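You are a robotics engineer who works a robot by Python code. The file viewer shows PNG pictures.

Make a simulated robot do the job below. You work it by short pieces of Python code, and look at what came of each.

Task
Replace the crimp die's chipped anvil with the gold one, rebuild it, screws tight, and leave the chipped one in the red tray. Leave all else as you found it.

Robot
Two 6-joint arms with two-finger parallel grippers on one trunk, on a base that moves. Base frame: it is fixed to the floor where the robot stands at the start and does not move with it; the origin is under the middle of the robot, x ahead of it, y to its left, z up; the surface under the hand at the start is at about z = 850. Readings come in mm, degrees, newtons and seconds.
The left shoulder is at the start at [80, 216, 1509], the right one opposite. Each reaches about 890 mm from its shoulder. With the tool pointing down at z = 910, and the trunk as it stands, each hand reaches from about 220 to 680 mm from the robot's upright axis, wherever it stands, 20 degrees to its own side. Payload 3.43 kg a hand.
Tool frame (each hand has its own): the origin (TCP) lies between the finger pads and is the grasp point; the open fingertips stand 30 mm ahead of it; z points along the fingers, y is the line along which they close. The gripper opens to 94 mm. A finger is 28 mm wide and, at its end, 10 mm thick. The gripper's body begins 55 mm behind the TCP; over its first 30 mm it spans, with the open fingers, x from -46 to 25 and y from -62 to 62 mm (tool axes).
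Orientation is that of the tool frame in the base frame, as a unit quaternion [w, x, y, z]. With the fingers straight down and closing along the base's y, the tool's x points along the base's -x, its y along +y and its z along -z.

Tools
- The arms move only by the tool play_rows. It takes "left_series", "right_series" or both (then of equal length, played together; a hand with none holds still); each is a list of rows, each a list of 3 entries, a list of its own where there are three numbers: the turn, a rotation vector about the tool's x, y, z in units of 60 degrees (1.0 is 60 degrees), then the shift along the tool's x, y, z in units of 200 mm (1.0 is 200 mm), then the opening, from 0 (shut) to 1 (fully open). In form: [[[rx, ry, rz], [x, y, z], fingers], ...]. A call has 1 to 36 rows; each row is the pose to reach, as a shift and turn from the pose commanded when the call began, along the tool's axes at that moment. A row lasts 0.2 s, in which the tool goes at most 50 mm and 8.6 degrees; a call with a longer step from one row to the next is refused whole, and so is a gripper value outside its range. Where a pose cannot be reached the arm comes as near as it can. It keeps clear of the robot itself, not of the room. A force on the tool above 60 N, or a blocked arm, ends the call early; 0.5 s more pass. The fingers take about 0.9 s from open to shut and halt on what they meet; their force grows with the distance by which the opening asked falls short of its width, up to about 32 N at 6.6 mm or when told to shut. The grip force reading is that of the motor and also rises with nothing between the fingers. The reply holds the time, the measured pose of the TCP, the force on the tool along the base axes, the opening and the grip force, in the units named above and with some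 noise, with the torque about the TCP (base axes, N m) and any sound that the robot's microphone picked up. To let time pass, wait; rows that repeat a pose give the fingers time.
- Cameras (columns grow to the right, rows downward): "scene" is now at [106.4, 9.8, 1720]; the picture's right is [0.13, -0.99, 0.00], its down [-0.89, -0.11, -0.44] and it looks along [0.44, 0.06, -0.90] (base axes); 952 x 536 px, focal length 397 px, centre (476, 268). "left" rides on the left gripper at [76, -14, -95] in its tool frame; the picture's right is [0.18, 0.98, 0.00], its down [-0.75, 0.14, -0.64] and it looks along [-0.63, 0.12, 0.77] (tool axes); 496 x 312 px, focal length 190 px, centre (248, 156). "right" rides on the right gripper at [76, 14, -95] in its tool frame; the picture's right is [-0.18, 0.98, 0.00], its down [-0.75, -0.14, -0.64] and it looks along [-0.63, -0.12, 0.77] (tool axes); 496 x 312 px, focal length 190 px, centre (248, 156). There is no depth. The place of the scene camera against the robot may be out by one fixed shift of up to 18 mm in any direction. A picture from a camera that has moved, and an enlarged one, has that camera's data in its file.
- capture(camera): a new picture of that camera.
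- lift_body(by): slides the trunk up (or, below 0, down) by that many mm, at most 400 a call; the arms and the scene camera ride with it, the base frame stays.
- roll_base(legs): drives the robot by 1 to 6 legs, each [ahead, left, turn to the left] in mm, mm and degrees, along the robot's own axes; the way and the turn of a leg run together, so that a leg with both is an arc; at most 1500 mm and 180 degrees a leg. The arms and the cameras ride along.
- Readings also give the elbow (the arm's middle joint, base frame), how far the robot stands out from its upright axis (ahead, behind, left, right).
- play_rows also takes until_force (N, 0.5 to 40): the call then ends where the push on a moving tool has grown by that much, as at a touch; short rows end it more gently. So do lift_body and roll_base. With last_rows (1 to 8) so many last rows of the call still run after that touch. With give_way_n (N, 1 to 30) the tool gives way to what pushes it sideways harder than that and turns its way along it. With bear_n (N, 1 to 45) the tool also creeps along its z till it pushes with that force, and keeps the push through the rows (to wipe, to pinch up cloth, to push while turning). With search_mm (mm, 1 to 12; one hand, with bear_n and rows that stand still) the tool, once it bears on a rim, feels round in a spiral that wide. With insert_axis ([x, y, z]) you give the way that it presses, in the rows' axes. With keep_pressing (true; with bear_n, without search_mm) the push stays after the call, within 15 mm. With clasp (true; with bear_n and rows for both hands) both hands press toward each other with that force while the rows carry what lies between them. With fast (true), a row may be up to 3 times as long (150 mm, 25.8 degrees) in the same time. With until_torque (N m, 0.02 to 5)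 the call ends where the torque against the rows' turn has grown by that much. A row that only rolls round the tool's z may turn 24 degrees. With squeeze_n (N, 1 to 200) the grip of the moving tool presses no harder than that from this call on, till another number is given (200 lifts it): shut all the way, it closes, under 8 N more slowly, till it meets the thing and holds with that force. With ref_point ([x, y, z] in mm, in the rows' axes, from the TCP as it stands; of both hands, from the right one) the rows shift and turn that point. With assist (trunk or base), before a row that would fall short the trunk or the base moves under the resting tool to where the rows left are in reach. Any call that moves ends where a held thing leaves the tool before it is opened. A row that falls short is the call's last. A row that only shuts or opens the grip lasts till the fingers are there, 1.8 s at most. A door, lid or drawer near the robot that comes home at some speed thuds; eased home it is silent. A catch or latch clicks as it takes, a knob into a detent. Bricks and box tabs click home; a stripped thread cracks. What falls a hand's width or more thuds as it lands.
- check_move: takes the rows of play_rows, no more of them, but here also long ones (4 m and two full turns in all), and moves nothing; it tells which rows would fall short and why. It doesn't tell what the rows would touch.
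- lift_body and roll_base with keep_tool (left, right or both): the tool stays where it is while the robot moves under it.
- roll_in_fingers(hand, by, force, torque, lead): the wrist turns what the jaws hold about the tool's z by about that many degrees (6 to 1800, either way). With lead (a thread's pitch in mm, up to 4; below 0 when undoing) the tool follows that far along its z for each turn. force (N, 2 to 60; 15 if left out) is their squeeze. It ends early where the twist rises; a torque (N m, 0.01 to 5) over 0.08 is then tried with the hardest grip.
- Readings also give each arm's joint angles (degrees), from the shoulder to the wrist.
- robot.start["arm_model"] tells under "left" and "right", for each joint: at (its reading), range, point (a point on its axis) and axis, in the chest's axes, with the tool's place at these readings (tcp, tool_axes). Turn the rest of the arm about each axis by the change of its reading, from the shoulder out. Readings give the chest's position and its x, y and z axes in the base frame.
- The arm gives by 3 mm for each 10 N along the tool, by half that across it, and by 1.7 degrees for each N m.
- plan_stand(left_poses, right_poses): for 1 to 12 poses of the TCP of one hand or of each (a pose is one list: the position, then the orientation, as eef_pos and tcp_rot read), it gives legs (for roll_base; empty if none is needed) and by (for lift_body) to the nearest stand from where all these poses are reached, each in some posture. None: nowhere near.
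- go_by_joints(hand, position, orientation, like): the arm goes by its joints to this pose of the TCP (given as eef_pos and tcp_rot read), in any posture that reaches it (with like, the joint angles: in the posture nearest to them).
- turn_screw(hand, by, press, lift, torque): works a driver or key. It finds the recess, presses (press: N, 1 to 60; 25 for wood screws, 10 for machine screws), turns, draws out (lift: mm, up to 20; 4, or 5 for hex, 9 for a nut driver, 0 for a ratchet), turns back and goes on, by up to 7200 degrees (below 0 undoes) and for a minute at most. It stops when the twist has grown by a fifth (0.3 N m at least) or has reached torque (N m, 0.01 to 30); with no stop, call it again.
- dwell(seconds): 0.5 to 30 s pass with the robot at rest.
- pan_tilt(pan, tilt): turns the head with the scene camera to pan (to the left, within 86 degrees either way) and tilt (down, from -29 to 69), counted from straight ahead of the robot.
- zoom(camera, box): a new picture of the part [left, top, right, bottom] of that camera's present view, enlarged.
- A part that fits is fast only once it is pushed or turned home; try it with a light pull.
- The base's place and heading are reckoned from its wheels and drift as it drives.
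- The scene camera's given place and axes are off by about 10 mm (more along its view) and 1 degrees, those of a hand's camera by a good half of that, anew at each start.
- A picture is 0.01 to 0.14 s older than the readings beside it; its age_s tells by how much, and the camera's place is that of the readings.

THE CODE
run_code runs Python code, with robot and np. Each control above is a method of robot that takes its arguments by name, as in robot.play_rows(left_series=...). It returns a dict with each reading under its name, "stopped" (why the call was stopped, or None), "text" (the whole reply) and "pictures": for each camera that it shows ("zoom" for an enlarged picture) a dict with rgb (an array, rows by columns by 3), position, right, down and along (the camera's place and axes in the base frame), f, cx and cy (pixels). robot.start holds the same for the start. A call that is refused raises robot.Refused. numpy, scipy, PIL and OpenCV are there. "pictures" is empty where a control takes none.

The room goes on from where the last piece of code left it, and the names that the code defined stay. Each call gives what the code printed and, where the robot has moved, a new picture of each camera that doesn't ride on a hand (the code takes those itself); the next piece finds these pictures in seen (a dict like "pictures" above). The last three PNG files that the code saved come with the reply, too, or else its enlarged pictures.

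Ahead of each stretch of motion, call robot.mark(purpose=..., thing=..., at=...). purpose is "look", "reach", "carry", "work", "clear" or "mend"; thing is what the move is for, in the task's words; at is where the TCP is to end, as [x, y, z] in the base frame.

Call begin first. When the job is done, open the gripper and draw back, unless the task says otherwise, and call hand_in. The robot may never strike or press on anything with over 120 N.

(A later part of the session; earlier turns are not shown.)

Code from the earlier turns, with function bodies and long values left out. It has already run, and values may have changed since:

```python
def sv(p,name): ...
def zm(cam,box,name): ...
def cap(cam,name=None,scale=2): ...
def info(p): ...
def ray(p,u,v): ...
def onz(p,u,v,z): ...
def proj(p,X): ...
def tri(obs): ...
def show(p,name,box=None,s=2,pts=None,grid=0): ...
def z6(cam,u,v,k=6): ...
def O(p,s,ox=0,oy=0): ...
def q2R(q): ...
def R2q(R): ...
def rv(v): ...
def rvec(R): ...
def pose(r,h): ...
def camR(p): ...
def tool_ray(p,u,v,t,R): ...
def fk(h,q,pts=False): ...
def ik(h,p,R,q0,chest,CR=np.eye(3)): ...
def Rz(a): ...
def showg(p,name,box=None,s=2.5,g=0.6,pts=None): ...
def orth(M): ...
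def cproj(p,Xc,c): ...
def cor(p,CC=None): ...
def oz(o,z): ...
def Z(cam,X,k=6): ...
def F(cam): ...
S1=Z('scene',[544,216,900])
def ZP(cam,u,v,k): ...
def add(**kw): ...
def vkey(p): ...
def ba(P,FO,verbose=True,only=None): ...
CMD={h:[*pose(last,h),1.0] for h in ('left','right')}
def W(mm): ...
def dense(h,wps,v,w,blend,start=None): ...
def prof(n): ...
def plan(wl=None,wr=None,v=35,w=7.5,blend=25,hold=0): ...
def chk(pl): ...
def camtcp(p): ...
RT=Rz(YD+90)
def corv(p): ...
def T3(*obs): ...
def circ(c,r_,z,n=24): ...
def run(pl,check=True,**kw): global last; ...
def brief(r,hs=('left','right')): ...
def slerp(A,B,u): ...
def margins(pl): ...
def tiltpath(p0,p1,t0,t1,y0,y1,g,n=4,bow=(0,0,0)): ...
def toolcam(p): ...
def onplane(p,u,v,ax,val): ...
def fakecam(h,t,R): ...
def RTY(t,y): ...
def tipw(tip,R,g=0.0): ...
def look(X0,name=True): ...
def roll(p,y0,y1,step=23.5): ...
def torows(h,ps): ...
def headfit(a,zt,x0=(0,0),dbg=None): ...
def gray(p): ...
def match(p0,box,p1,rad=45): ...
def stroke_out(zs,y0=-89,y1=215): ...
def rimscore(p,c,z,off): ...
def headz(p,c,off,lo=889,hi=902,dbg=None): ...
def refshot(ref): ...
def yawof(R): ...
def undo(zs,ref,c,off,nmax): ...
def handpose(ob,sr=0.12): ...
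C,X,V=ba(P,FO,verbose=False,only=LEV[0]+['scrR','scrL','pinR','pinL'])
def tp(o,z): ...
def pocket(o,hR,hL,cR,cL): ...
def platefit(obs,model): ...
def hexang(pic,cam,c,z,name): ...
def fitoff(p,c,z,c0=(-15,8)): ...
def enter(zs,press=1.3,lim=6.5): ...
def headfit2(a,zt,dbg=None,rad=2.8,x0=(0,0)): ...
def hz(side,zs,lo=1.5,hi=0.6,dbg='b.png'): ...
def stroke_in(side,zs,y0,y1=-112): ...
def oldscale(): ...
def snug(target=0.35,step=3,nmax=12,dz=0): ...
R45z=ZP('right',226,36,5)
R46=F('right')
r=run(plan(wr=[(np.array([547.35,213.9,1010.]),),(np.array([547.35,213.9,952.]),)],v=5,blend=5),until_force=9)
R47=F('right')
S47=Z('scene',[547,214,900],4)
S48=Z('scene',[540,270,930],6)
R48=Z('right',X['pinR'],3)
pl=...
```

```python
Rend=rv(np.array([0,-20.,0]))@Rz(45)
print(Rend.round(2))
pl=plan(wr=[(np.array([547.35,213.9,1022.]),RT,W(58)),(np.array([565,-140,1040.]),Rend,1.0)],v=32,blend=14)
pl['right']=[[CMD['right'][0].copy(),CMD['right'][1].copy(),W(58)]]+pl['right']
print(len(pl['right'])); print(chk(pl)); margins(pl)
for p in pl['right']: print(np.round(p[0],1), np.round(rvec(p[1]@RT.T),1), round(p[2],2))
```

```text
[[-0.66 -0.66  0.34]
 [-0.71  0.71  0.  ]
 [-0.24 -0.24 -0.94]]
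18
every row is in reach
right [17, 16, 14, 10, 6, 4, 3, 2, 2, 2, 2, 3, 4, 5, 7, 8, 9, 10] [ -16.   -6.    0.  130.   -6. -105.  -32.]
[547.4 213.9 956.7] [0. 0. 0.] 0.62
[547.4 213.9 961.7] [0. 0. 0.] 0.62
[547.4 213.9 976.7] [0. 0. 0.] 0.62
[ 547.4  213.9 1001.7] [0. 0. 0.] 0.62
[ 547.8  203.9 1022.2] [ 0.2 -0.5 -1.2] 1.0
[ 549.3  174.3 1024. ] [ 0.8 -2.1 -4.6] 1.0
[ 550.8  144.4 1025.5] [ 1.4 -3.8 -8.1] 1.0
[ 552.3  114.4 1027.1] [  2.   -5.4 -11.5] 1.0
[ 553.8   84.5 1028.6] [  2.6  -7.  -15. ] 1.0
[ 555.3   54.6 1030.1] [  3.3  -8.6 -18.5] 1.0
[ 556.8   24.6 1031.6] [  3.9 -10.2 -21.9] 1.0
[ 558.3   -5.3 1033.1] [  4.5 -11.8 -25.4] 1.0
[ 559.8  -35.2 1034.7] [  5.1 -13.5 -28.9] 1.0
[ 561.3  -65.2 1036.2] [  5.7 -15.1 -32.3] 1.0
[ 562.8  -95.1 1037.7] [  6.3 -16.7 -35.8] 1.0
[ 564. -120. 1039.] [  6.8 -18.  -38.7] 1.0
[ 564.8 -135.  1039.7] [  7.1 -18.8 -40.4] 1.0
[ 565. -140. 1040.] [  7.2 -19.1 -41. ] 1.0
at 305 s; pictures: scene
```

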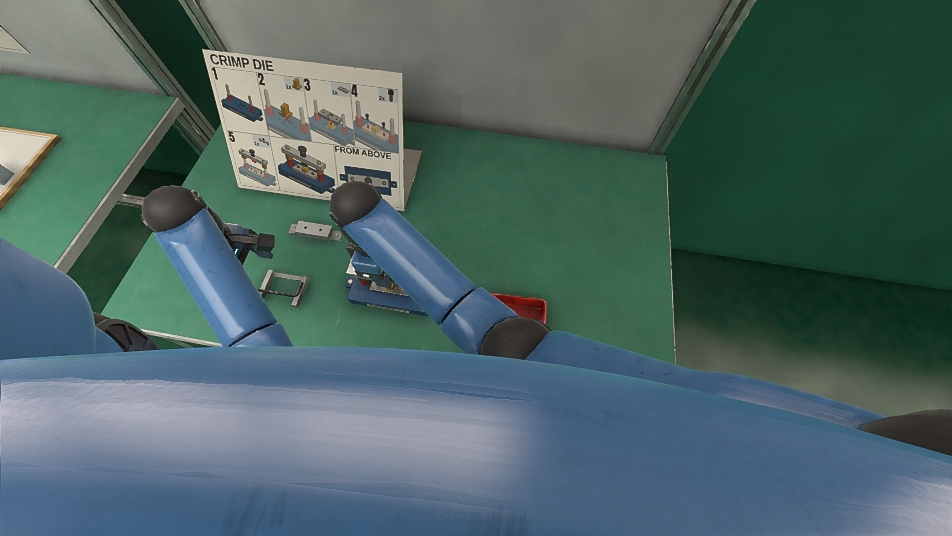

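```python
Rend=rv(np.array([0,-22.,0]))@Rz(55)
pl=plan(wr=[(np.array([547.35,213.9,1020.]),RT,W(58)),(np.array([565,-150,1035.]),Rend,1.0)],v=32,blend=14)
pl['right']=[[CMD['right'][0].copy(),CMD['right'][1].copy(),W(58)]]+pl['right']
margins(pl)
robot.mark(purpose='clear', thing='top plate of the crimp die', at=[565,-150,1035])
r=run(pl)
print([l for l in r['text'].splitlines() if 'sound' in l.lower()])
S49=Z('scene',[547,214,900],6)
show(S49,'s49.png',None,1.5,pts=[proj(cor(S49),X[k]) for k in ('top_tnl','top_bnl','top_tfl','top_tnr','top_tfr','top_bnr','pinR','pinL','clamp_tnl','clamp_tnr')])
S50=Z('scene',[560,200,870],2.4)
show(S50,'s50.png',None,1.5)
show(S1,'s1.png',None,1.5)
```

```text
right [17, 16, 14, 10, 6, 4, 3, 2, 2, 3, 3, 4, 6, 8, 10, 12, 13, 13] [ -14.   -8.    0.  130.   -5. -101.  -43.]
t 309.3 stopped: None chest [141.1, -1.3, 1448.4]
right pos [ 564.9 -151.4 1032.1] err [-0.1 -1.4 -2.9] rot err [ 0.41  0.09 -0.22] F [0.7, 0.6, -1.3] M [-0.01, 0.04, 0.01] w 93.6 gf 0.0 q [-13.9, -7.9, 0.0, 130.1, -5.0, -100.7, -42.9]
[]
at 309 s; pictures: scene, s49.png, s50.png, s1.png
```

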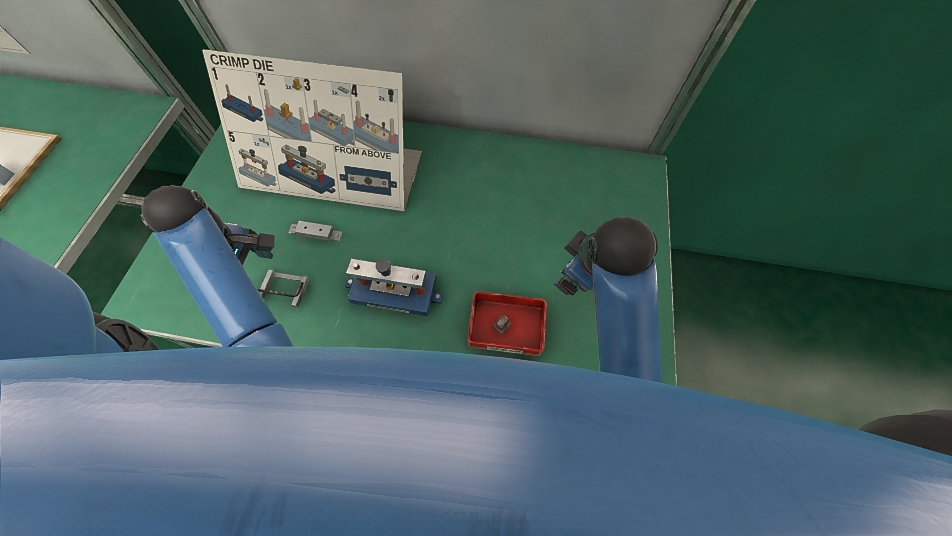

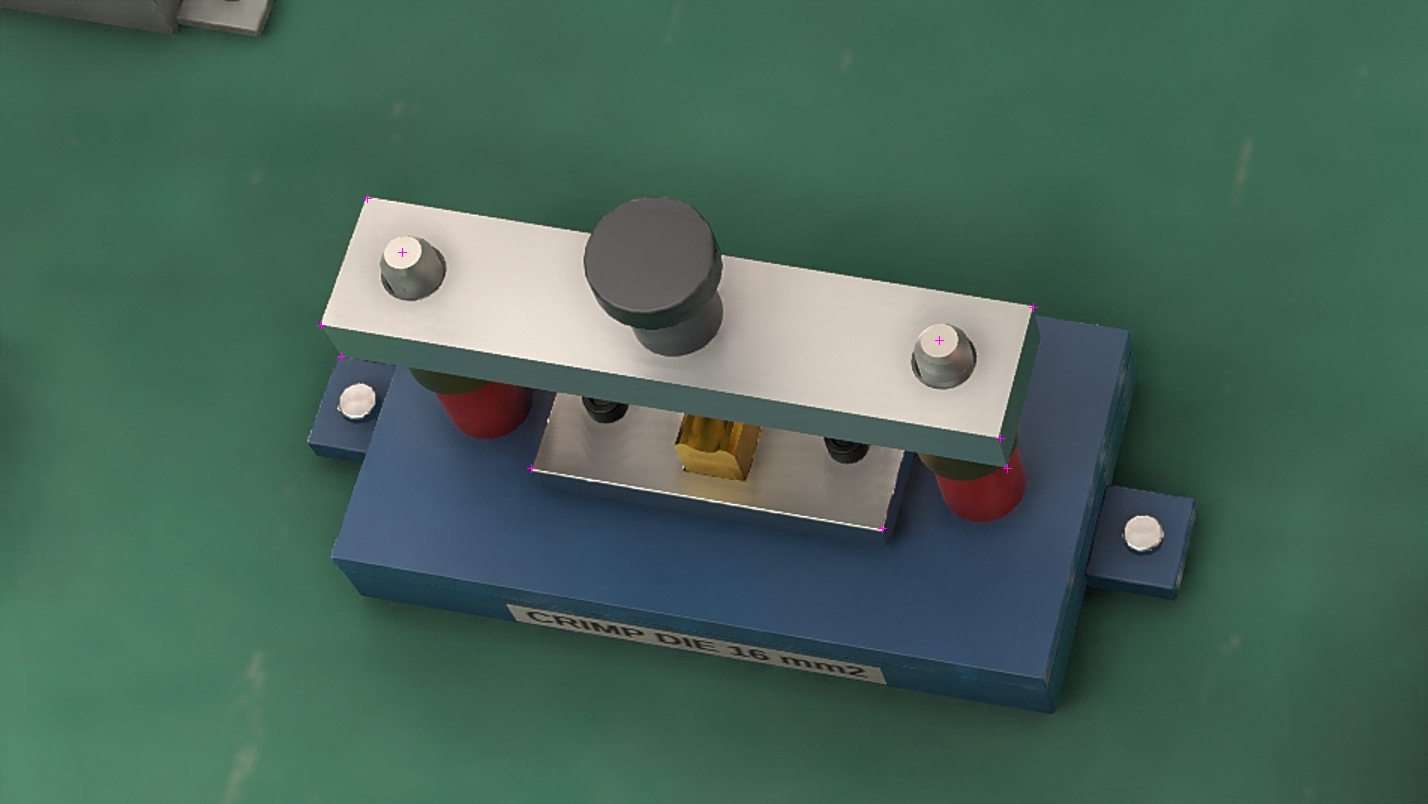

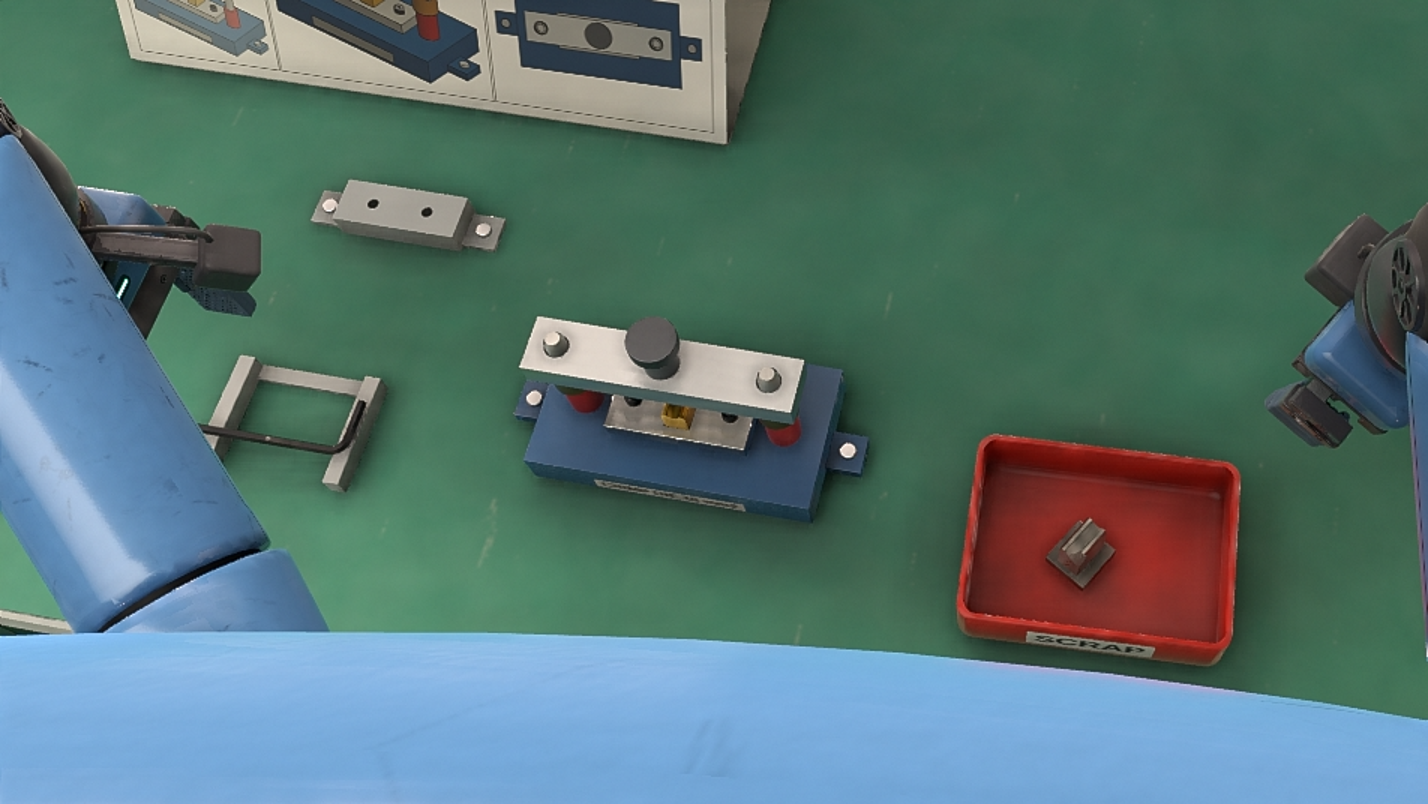

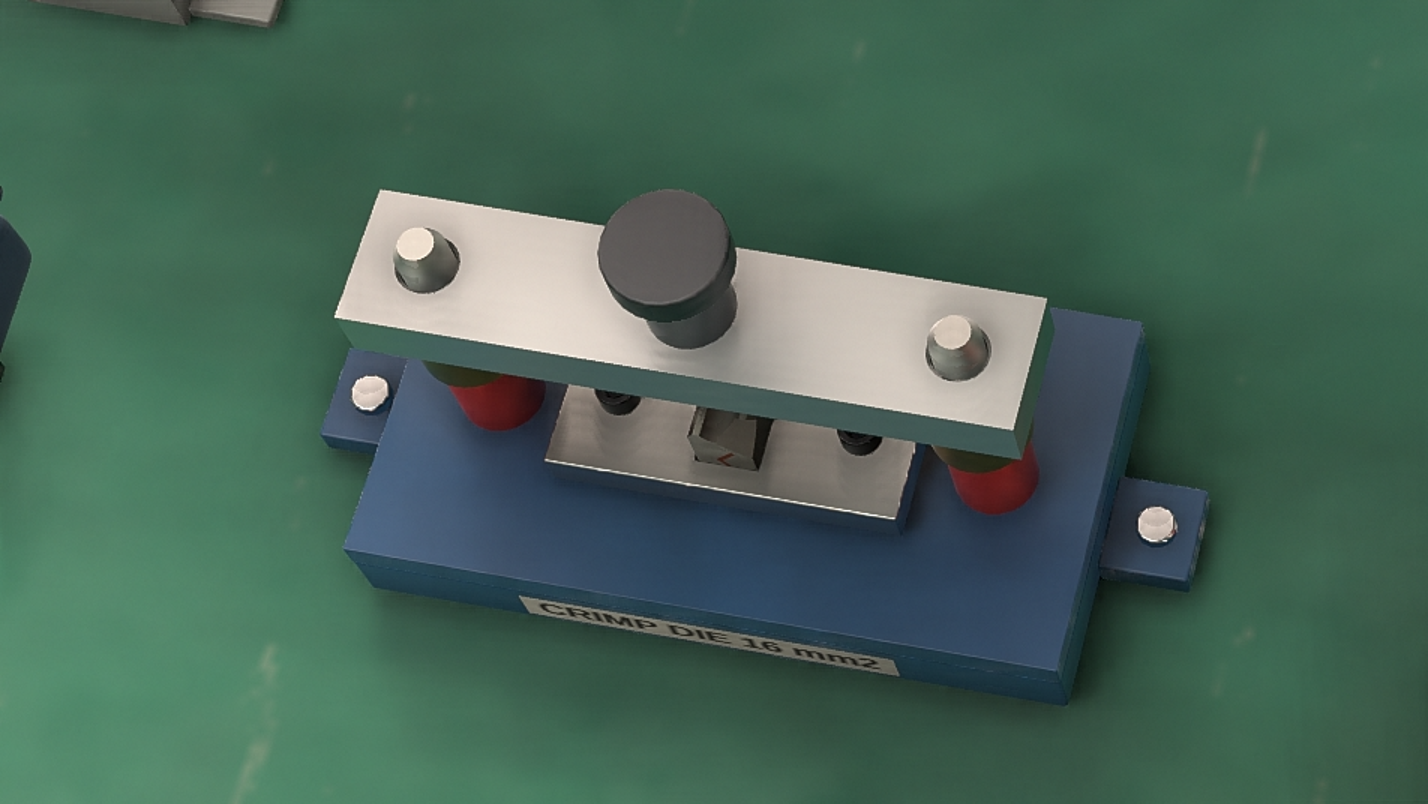

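Request:
hand_in()

```text
Handed in.
```

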